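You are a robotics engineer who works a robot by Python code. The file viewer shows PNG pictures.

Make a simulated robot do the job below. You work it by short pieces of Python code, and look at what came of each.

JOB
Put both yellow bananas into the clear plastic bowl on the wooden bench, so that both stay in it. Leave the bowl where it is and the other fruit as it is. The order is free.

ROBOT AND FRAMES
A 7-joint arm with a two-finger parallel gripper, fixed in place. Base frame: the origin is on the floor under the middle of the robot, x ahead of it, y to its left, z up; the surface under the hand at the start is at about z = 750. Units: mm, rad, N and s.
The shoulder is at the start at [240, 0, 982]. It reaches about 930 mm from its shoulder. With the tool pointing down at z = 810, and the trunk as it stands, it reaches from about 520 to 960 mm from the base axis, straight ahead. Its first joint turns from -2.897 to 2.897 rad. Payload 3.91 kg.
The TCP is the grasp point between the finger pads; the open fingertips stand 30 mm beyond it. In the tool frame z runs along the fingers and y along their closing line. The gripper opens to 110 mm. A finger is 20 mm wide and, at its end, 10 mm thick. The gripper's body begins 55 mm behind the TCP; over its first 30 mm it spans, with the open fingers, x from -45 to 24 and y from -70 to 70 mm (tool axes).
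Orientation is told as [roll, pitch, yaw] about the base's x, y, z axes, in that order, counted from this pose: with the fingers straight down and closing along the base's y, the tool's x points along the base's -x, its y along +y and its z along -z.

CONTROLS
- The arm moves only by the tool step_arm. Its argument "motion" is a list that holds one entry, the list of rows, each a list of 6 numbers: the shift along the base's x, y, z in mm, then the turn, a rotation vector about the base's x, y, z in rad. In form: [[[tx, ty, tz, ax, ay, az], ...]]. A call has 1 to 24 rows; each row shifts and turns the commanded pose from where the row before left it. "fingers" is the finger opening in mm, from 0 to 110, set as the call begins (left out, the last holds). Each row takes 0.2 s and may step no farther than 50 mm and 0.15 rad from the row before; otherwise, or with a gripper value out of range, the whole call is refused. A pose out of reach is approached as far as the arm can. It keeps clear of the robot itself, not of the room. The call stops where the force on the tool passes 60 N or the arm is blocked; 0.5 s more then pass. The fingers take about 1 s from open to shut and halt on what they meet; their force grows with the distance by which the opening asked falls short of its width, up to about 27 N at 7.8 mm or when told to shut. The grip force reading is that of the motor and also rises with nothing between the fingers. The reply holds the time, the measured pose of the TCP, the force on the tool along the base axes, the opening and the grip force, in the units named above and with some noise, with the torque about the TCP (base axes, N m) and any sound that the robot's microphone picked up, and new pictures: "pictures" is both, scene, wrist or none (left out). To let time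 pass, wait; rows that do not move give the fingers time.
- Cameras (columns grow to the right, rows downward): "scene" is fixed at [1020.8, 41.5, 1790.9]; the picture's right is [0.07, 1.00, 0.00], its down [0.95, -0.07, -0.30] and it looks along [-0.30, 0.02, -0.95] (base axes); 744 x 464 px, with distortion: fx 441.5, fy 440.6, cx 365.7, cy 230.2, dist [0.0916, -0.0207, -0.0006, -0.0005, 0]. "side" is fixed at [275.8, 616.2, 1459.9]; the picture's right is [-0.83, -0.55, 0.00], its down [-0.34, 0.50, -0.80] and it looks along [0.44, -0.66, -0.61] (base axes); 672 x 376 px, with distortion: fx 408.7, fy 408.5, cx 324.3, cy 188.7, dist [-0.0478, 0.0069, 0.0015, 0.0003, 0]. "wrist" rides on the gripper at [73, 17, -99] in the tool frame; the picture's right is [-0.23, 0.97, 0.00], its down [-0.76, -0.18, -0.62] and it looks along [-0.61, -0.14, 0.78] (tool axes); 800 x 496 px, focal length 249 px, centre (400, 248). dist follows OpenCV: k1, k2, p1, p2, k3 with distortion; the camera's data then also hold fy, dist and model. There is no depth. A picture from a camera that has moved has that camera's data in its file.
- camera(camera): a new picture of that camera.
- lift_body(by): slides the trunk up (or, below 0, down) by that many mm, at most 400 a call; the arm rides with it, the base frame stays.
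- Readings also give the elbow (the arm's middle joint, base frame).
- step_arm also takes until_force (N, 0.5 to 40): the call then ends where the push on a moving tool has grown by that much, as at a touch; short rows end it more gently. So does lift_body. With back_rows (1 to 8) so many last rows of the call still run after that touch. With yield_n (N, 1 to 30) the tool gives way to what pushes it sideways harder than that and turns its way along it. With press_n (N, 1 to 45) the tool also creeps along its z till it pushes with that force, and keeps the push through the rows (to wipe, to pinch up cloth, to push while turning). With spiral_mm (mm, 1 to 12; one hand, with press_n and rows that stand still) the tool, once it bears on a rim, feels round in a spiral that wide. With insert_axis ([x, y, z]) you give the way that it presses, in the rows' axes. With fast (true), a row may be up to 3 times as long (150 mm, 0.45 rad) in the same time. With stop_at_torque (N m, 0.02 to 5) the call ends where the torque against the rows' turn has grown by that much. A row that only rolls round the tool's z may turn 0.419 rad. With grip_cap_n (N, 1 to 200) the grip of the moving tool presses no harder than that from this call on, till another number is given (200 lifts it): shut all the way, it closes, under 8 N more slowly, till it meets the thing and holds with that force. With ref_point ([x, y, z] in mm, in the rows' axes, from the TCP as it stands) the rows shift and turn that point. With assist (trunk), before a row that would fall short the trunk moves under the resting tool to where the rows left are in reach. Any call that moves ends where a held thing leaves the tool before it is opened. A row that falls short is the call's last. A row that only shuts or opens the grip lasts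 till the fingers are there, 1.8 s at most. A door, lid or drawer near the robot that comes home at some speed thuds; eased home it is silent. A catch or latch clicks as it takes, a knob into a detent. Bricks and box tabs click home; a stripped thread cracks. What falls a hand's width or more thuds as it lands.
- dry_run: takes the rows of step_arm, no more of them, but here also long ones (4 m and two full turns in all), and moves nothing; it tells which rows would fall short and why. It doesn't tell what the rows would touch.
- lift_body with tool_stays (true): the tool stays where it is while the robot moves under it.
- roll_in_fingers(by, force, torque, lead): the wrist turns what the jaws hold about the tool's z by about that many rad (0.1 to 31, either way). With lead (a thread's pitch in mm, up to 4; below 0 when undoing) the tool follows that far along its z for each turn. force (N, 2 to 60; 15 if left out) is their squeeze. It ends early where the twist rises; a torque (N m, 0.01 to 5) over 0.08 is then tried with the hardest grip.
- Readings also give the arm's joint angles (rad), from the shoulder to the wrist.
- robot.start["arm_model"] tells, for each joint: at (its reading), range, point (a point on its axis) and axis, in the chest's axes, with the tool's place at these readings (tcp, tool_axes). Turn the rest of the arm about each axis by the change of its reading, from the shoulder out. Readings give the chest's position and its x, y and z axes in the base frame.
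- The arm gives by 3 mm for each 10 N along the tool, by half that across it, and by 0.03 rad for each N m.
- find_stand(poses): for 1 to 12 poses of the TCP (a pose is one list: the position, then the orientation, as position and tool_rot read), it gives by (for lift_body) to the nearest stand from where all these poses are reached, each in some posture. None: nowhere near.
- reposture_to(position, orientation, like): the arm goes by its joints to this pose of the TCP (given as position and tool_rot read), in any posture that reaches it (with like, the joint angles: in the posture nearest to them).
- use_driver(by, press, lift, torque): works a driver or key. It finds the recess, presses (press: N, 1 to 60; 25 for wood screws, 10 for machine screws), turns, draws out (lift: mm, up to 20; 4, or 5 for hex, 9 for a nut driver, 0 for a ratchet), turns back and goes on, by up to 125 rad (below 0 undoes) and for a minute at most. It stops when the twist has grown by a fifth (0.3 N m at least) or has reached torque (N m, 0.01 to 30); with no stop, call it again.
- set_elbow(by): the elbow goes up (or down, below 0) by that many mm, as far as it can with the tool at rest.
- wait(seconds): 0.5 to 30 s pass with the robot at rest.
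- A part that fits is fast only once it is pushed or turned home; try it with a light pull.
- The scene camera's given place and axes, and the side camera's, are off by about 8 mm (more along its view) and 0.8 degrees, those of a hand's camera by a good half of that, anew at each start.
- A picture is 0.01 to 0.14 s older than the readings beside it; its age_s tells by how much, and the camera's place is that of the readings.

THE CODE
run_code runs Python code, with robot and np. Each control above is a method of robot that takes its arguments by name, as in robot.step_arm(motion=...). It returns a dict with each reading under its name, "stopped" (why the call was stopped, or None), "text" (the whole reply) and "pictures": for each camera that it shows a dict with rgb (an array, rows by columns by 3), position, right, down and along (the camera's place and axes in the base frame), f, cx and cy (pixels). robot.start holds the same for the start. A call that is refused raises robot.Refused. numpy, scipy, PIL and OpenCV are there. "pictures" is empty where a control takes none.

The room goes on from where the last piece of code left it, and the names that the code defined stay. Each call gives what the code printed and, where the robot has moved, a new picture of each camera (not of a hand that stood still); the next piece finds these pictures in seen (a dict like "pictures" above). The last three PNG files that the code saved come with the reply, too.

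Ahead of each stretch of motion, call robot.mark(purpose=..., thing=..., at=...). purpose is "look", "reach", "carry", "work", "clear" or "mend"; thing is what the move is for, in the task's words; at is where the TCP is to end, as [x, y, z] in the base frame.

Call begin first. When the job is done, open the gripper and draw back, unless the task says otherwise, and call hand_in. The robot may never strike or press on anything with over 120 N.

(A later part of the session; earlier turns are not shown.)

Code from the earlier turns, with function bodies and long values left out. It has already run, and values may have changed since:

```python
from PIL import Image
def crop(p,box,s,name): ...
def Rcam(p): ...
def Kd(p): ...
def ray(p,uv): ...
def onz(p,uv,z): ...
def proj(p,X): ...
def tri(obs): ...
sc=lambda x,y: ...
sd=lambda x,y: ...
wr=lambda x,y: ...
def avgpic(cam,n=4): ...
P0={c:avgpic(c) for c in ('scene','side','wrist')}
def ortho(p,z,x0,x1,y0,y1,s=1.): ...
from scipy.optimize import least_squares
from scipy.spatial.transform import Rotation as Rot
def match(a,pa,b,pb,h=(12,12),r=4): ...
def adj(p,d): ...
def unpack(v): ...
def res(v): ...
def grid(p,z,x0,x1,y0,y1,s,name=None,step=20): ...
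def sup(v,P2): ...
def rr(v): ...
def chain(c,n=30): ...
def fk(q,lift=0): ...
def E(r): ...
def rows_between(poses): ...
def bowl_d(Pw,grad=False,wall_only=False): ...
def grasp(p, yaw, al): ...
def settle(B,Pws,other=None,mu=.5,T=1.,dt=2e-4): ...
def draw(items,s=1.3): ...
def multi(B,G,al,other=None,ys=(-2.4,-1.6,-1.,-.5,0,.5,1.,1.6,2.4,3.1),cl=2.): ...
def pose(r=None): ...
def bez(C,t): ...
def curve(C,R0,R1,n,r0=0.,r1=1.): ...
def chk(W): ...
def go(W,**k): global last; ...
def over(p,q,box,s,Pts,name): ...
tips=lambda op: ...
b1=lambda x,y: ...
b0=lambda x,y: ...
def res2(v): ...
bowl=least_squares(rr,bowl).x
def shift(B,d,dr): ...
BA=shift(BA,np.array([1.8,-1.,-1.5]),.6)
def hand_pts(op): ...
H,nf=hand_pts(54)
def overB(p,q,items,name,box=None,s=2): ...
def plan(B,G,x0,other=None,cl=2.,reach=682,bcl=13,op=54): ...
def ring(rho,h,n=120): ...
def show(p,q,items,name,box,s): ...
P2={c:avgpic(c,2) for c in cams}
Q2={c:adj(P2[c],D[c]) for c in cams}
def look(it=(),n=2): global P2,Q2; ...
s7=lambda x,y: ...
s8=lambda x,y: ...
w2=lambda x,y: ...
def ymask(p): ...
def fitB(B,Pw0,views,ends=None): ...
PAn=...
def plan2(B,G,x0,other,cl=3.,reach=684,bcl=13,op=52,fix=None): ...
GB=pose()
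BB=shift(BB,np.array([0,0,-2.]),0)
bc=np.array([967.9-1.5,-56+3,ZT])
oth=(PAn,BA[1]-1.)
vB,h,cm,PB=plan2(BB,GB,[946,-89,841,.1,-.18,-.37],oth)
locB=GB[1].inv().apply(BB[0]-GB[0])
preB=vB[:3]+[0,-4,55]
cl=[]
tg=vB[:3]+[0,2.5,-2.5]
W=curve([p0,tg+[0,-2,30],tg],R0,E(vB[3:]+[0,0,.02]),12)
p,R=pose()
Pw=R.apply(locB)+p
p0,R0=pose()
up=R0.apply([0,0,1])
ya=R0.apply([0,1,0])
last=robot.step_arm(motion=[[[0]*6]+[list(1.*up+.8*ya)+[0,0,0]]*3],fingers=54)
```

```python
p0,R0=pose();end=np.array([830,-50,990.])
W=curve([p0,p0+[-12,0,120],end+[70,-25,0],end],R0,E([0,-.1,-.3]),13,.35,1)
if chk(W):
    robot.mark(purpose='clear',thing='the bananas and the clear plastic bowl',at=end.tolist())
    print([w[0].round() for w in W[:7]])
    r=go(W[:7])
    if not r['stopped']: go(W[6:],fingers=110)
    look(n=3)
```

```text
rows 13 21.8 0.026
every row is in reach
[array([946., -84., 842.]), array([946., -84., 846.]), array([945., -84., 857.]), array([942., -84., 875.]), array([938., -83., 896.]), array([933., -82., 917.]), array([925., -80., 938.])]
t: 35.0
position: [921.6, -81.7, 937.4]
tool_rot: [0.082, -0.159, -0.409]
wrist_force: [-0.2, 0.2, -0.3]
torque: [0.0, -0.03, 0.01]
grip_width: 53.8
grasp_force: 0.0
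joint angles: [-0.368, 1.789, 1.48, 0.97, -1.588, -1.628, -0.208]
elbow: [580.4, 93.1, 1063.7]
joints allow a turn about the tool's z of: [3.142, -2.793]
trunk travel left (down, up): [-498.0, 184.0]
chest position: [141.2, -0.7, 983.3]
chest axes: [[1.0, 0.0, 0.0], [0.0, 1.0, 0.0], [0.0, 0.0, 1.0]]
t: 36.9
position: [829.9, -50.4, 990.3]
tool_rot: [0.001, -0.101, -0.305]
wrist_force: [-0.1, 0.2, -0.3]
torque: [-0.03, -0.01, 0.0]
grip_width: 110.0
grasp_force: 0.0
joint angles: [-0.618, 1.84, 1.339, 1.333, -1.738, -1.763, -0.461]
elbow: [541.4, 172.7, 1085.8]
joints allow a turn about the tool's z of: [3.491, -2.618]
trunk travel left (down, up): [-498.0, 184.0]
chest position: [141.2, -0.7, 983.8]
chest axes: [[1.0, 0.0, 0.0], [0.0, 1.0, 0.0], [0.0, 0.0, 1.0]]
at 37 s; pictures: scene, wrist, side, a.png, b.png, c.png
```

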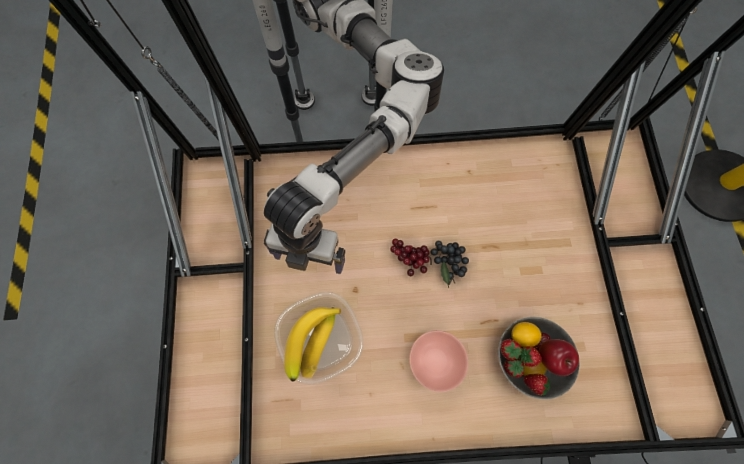

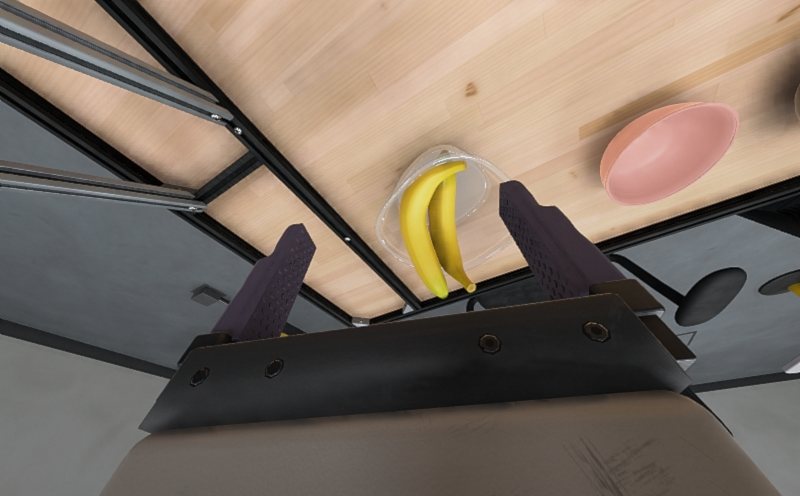

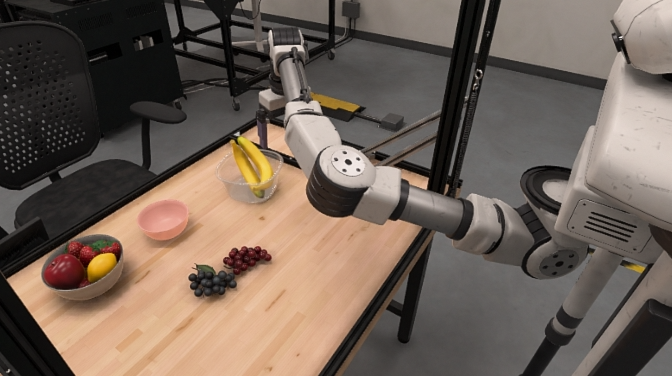

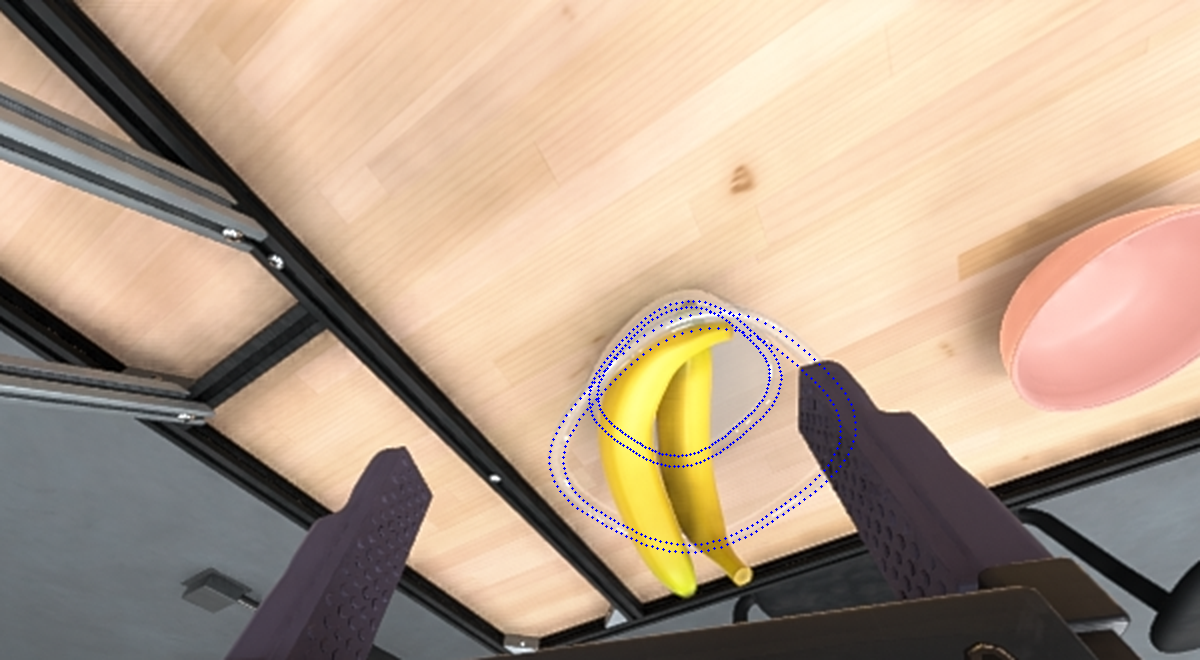

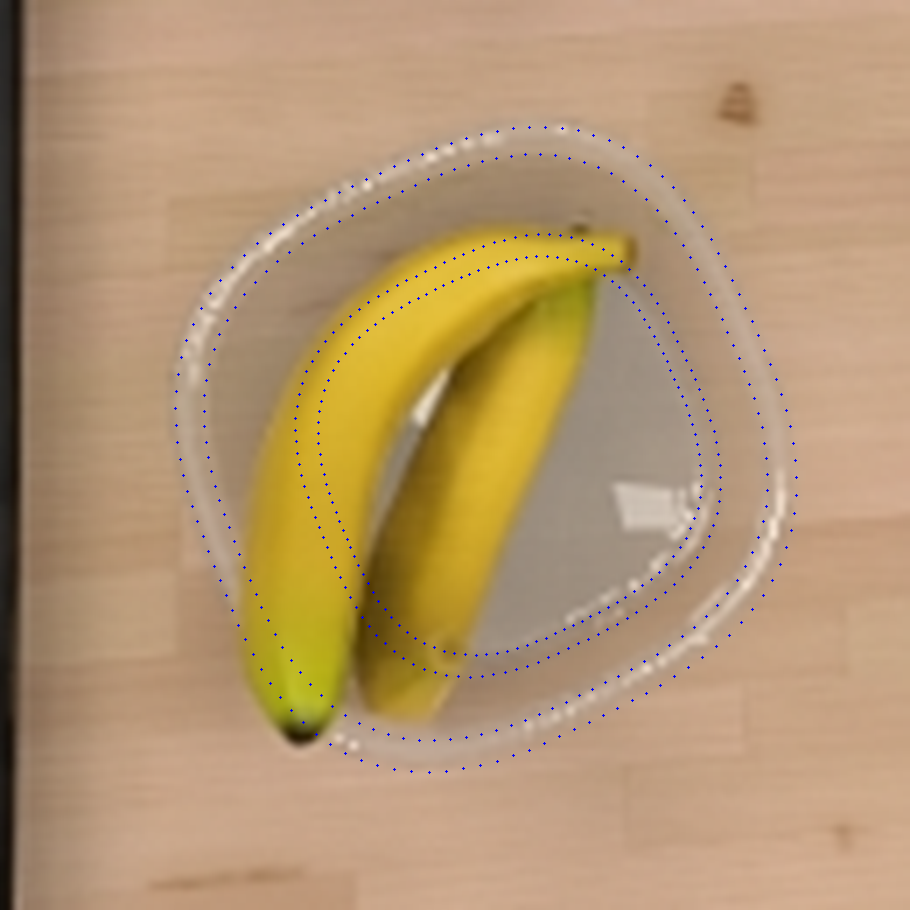

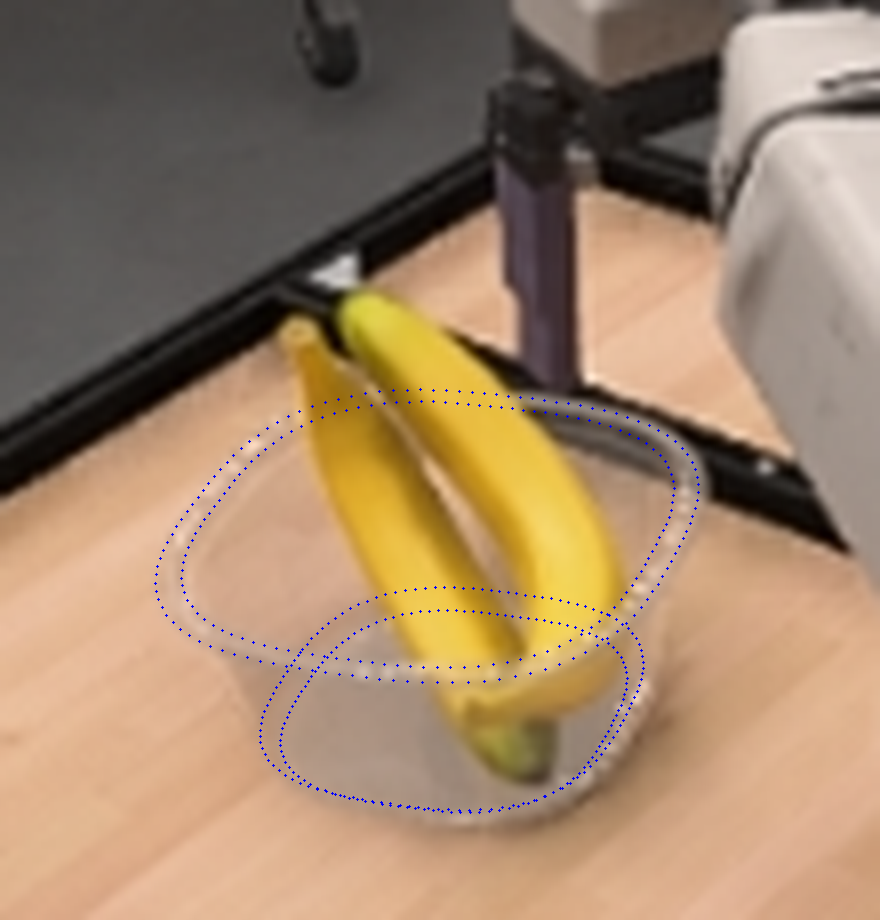

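```python
tipB,e1=tri([(Q2['scene'],s7(300,738)),(Q2['side'],s8(352,298)),(Q2['wrist'],w2(688,597))])
stemB,e2=tri([(Q2['scene'],s7(633,252)),(Q2['side'],s8(468,712)),(Q2['wrist'],w2(729,331))]);print(tipB,e1,stemB,e2)
midB,e3=tri([(Q2['scene'],s7(335,410)),(Q2['side'],s8(545,505)),(Q2['wrist'],w2(630,440))]);print(midB,e3)
Pw0=E(vB[3:]).apply(locB)+vB[:3];c=BB[3]@Pw0;T=lambda v:Rot.from_rotvec(v[3:]/100).apply(Pw0-c)+c+v[:3]
cl=[ray(Q2['scene'],s7(*a)) for a in[(305,600),(313,500),(340,400),(400,315),(480,270)]]+[ray(Q2['side'],s8(*a)) for a in[(440,385),(510,455),(562,540),(578,620)]]+[ray(Q2['wrist'],w2(*a)) for a in[(652,530),(634,470),(630,410),(655,365)]]
def f(v):
    Pw=T(v);Pd=np.array([np.interp(np.linspace(0,29,300),np.arange(30),Pw[:,j]) for j in range(3)]).T
    r=[np.linalg.norm(np.cross(Pd-o,d),axis=1).min() for o,d in cl]
    for i,j,e in((0,1,tipB),(-1,-2,stemB)):
        d=Pw[i]-Pw[j];r+=list(Pw[i]+4*d/np.linalg.norm(d)-e)
    return r
o=least_squares(f,[0,-3,-5,20,0,0]);PBn=T(o.x);print(np.round(o.fun,1));print('B centre from bowl base',BB[3]@PBn-bc,'share under rim',BB[3][PBn[:,2]<bowl[2]].sum(),(bowl_d(PBn)-BB[1]).round())
robot.wait(seconds=3)
Pe=avgpic('scene',3)
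df=lambda a,b:np.clip(np.abs(a['rgb'].astype(int)-b['rgb'])*3,0,255).astype(np.uint8)
Image.fromarray(np.hstack([df(Pe,P2['scene']),df(Pe,P0['scene'])])).save('a.png')
```

```text
[1045.2743942  -103.12512141  873.10832722] [0.7, 1.4, 1.5] [911.50506105  -6.51233193 802.75567322] [0.5, 1.2, 0.9]
[951.54627303 -96.40183658 814.63833333] [4.3, 6.0, 9.0]
[ 1.3  1.9  0.8  1.2  0.1  0.2  0.9  1.6  0.1  0.7  3.8  1.   0.4 -2.1  0.  -0.5  1.5 -0.4  0.9]
B centre from bowl base [ -7.40287181 -36.16485585  71.96866985] share under rim 0.6955203298301211 [33. 26. 19. 14. 11.  9.  7.  7.  7.  8.  9. 11. 12. 13. 13. 12. 11. 10.  8.  6.  4.  3.  3.  4.  5.  7.  8.  8.  6.  4.]
at 40 s; pictures: scene, wrist, side, a.png
```

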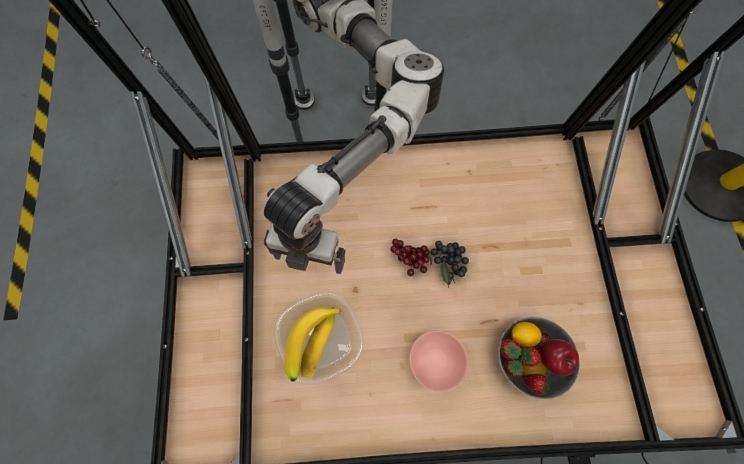

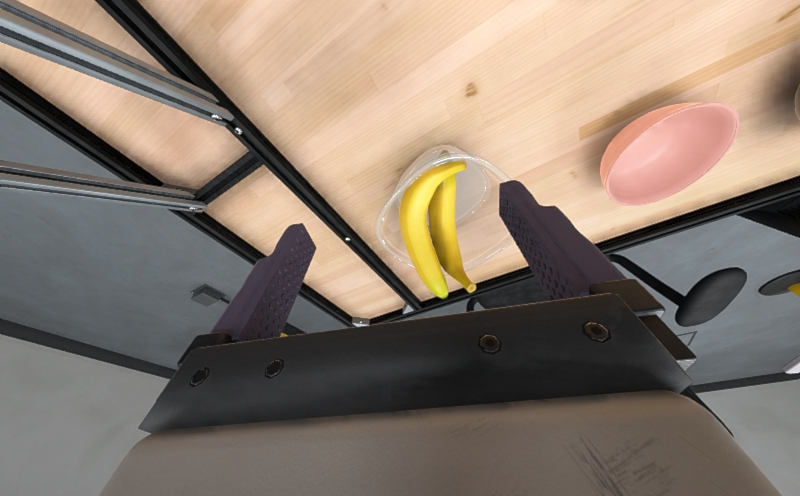

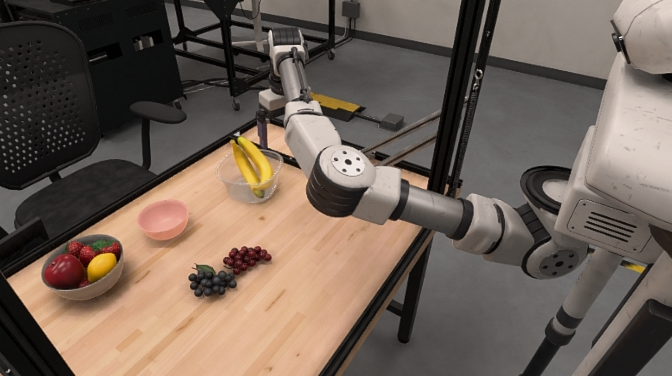

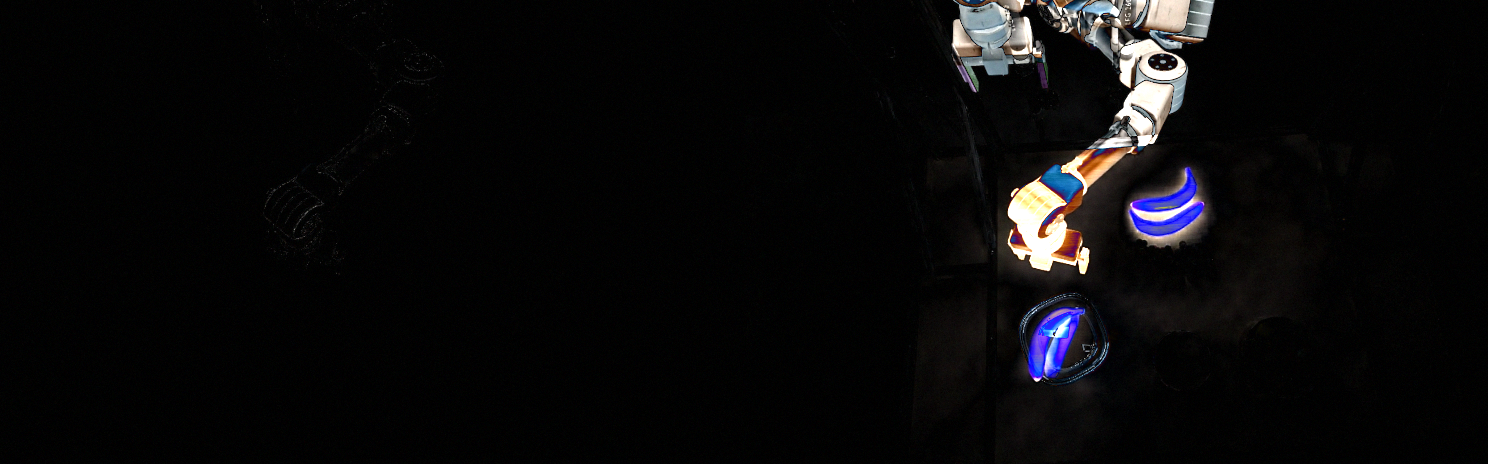

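Request:
hand_in()

```text
Handed in.
```

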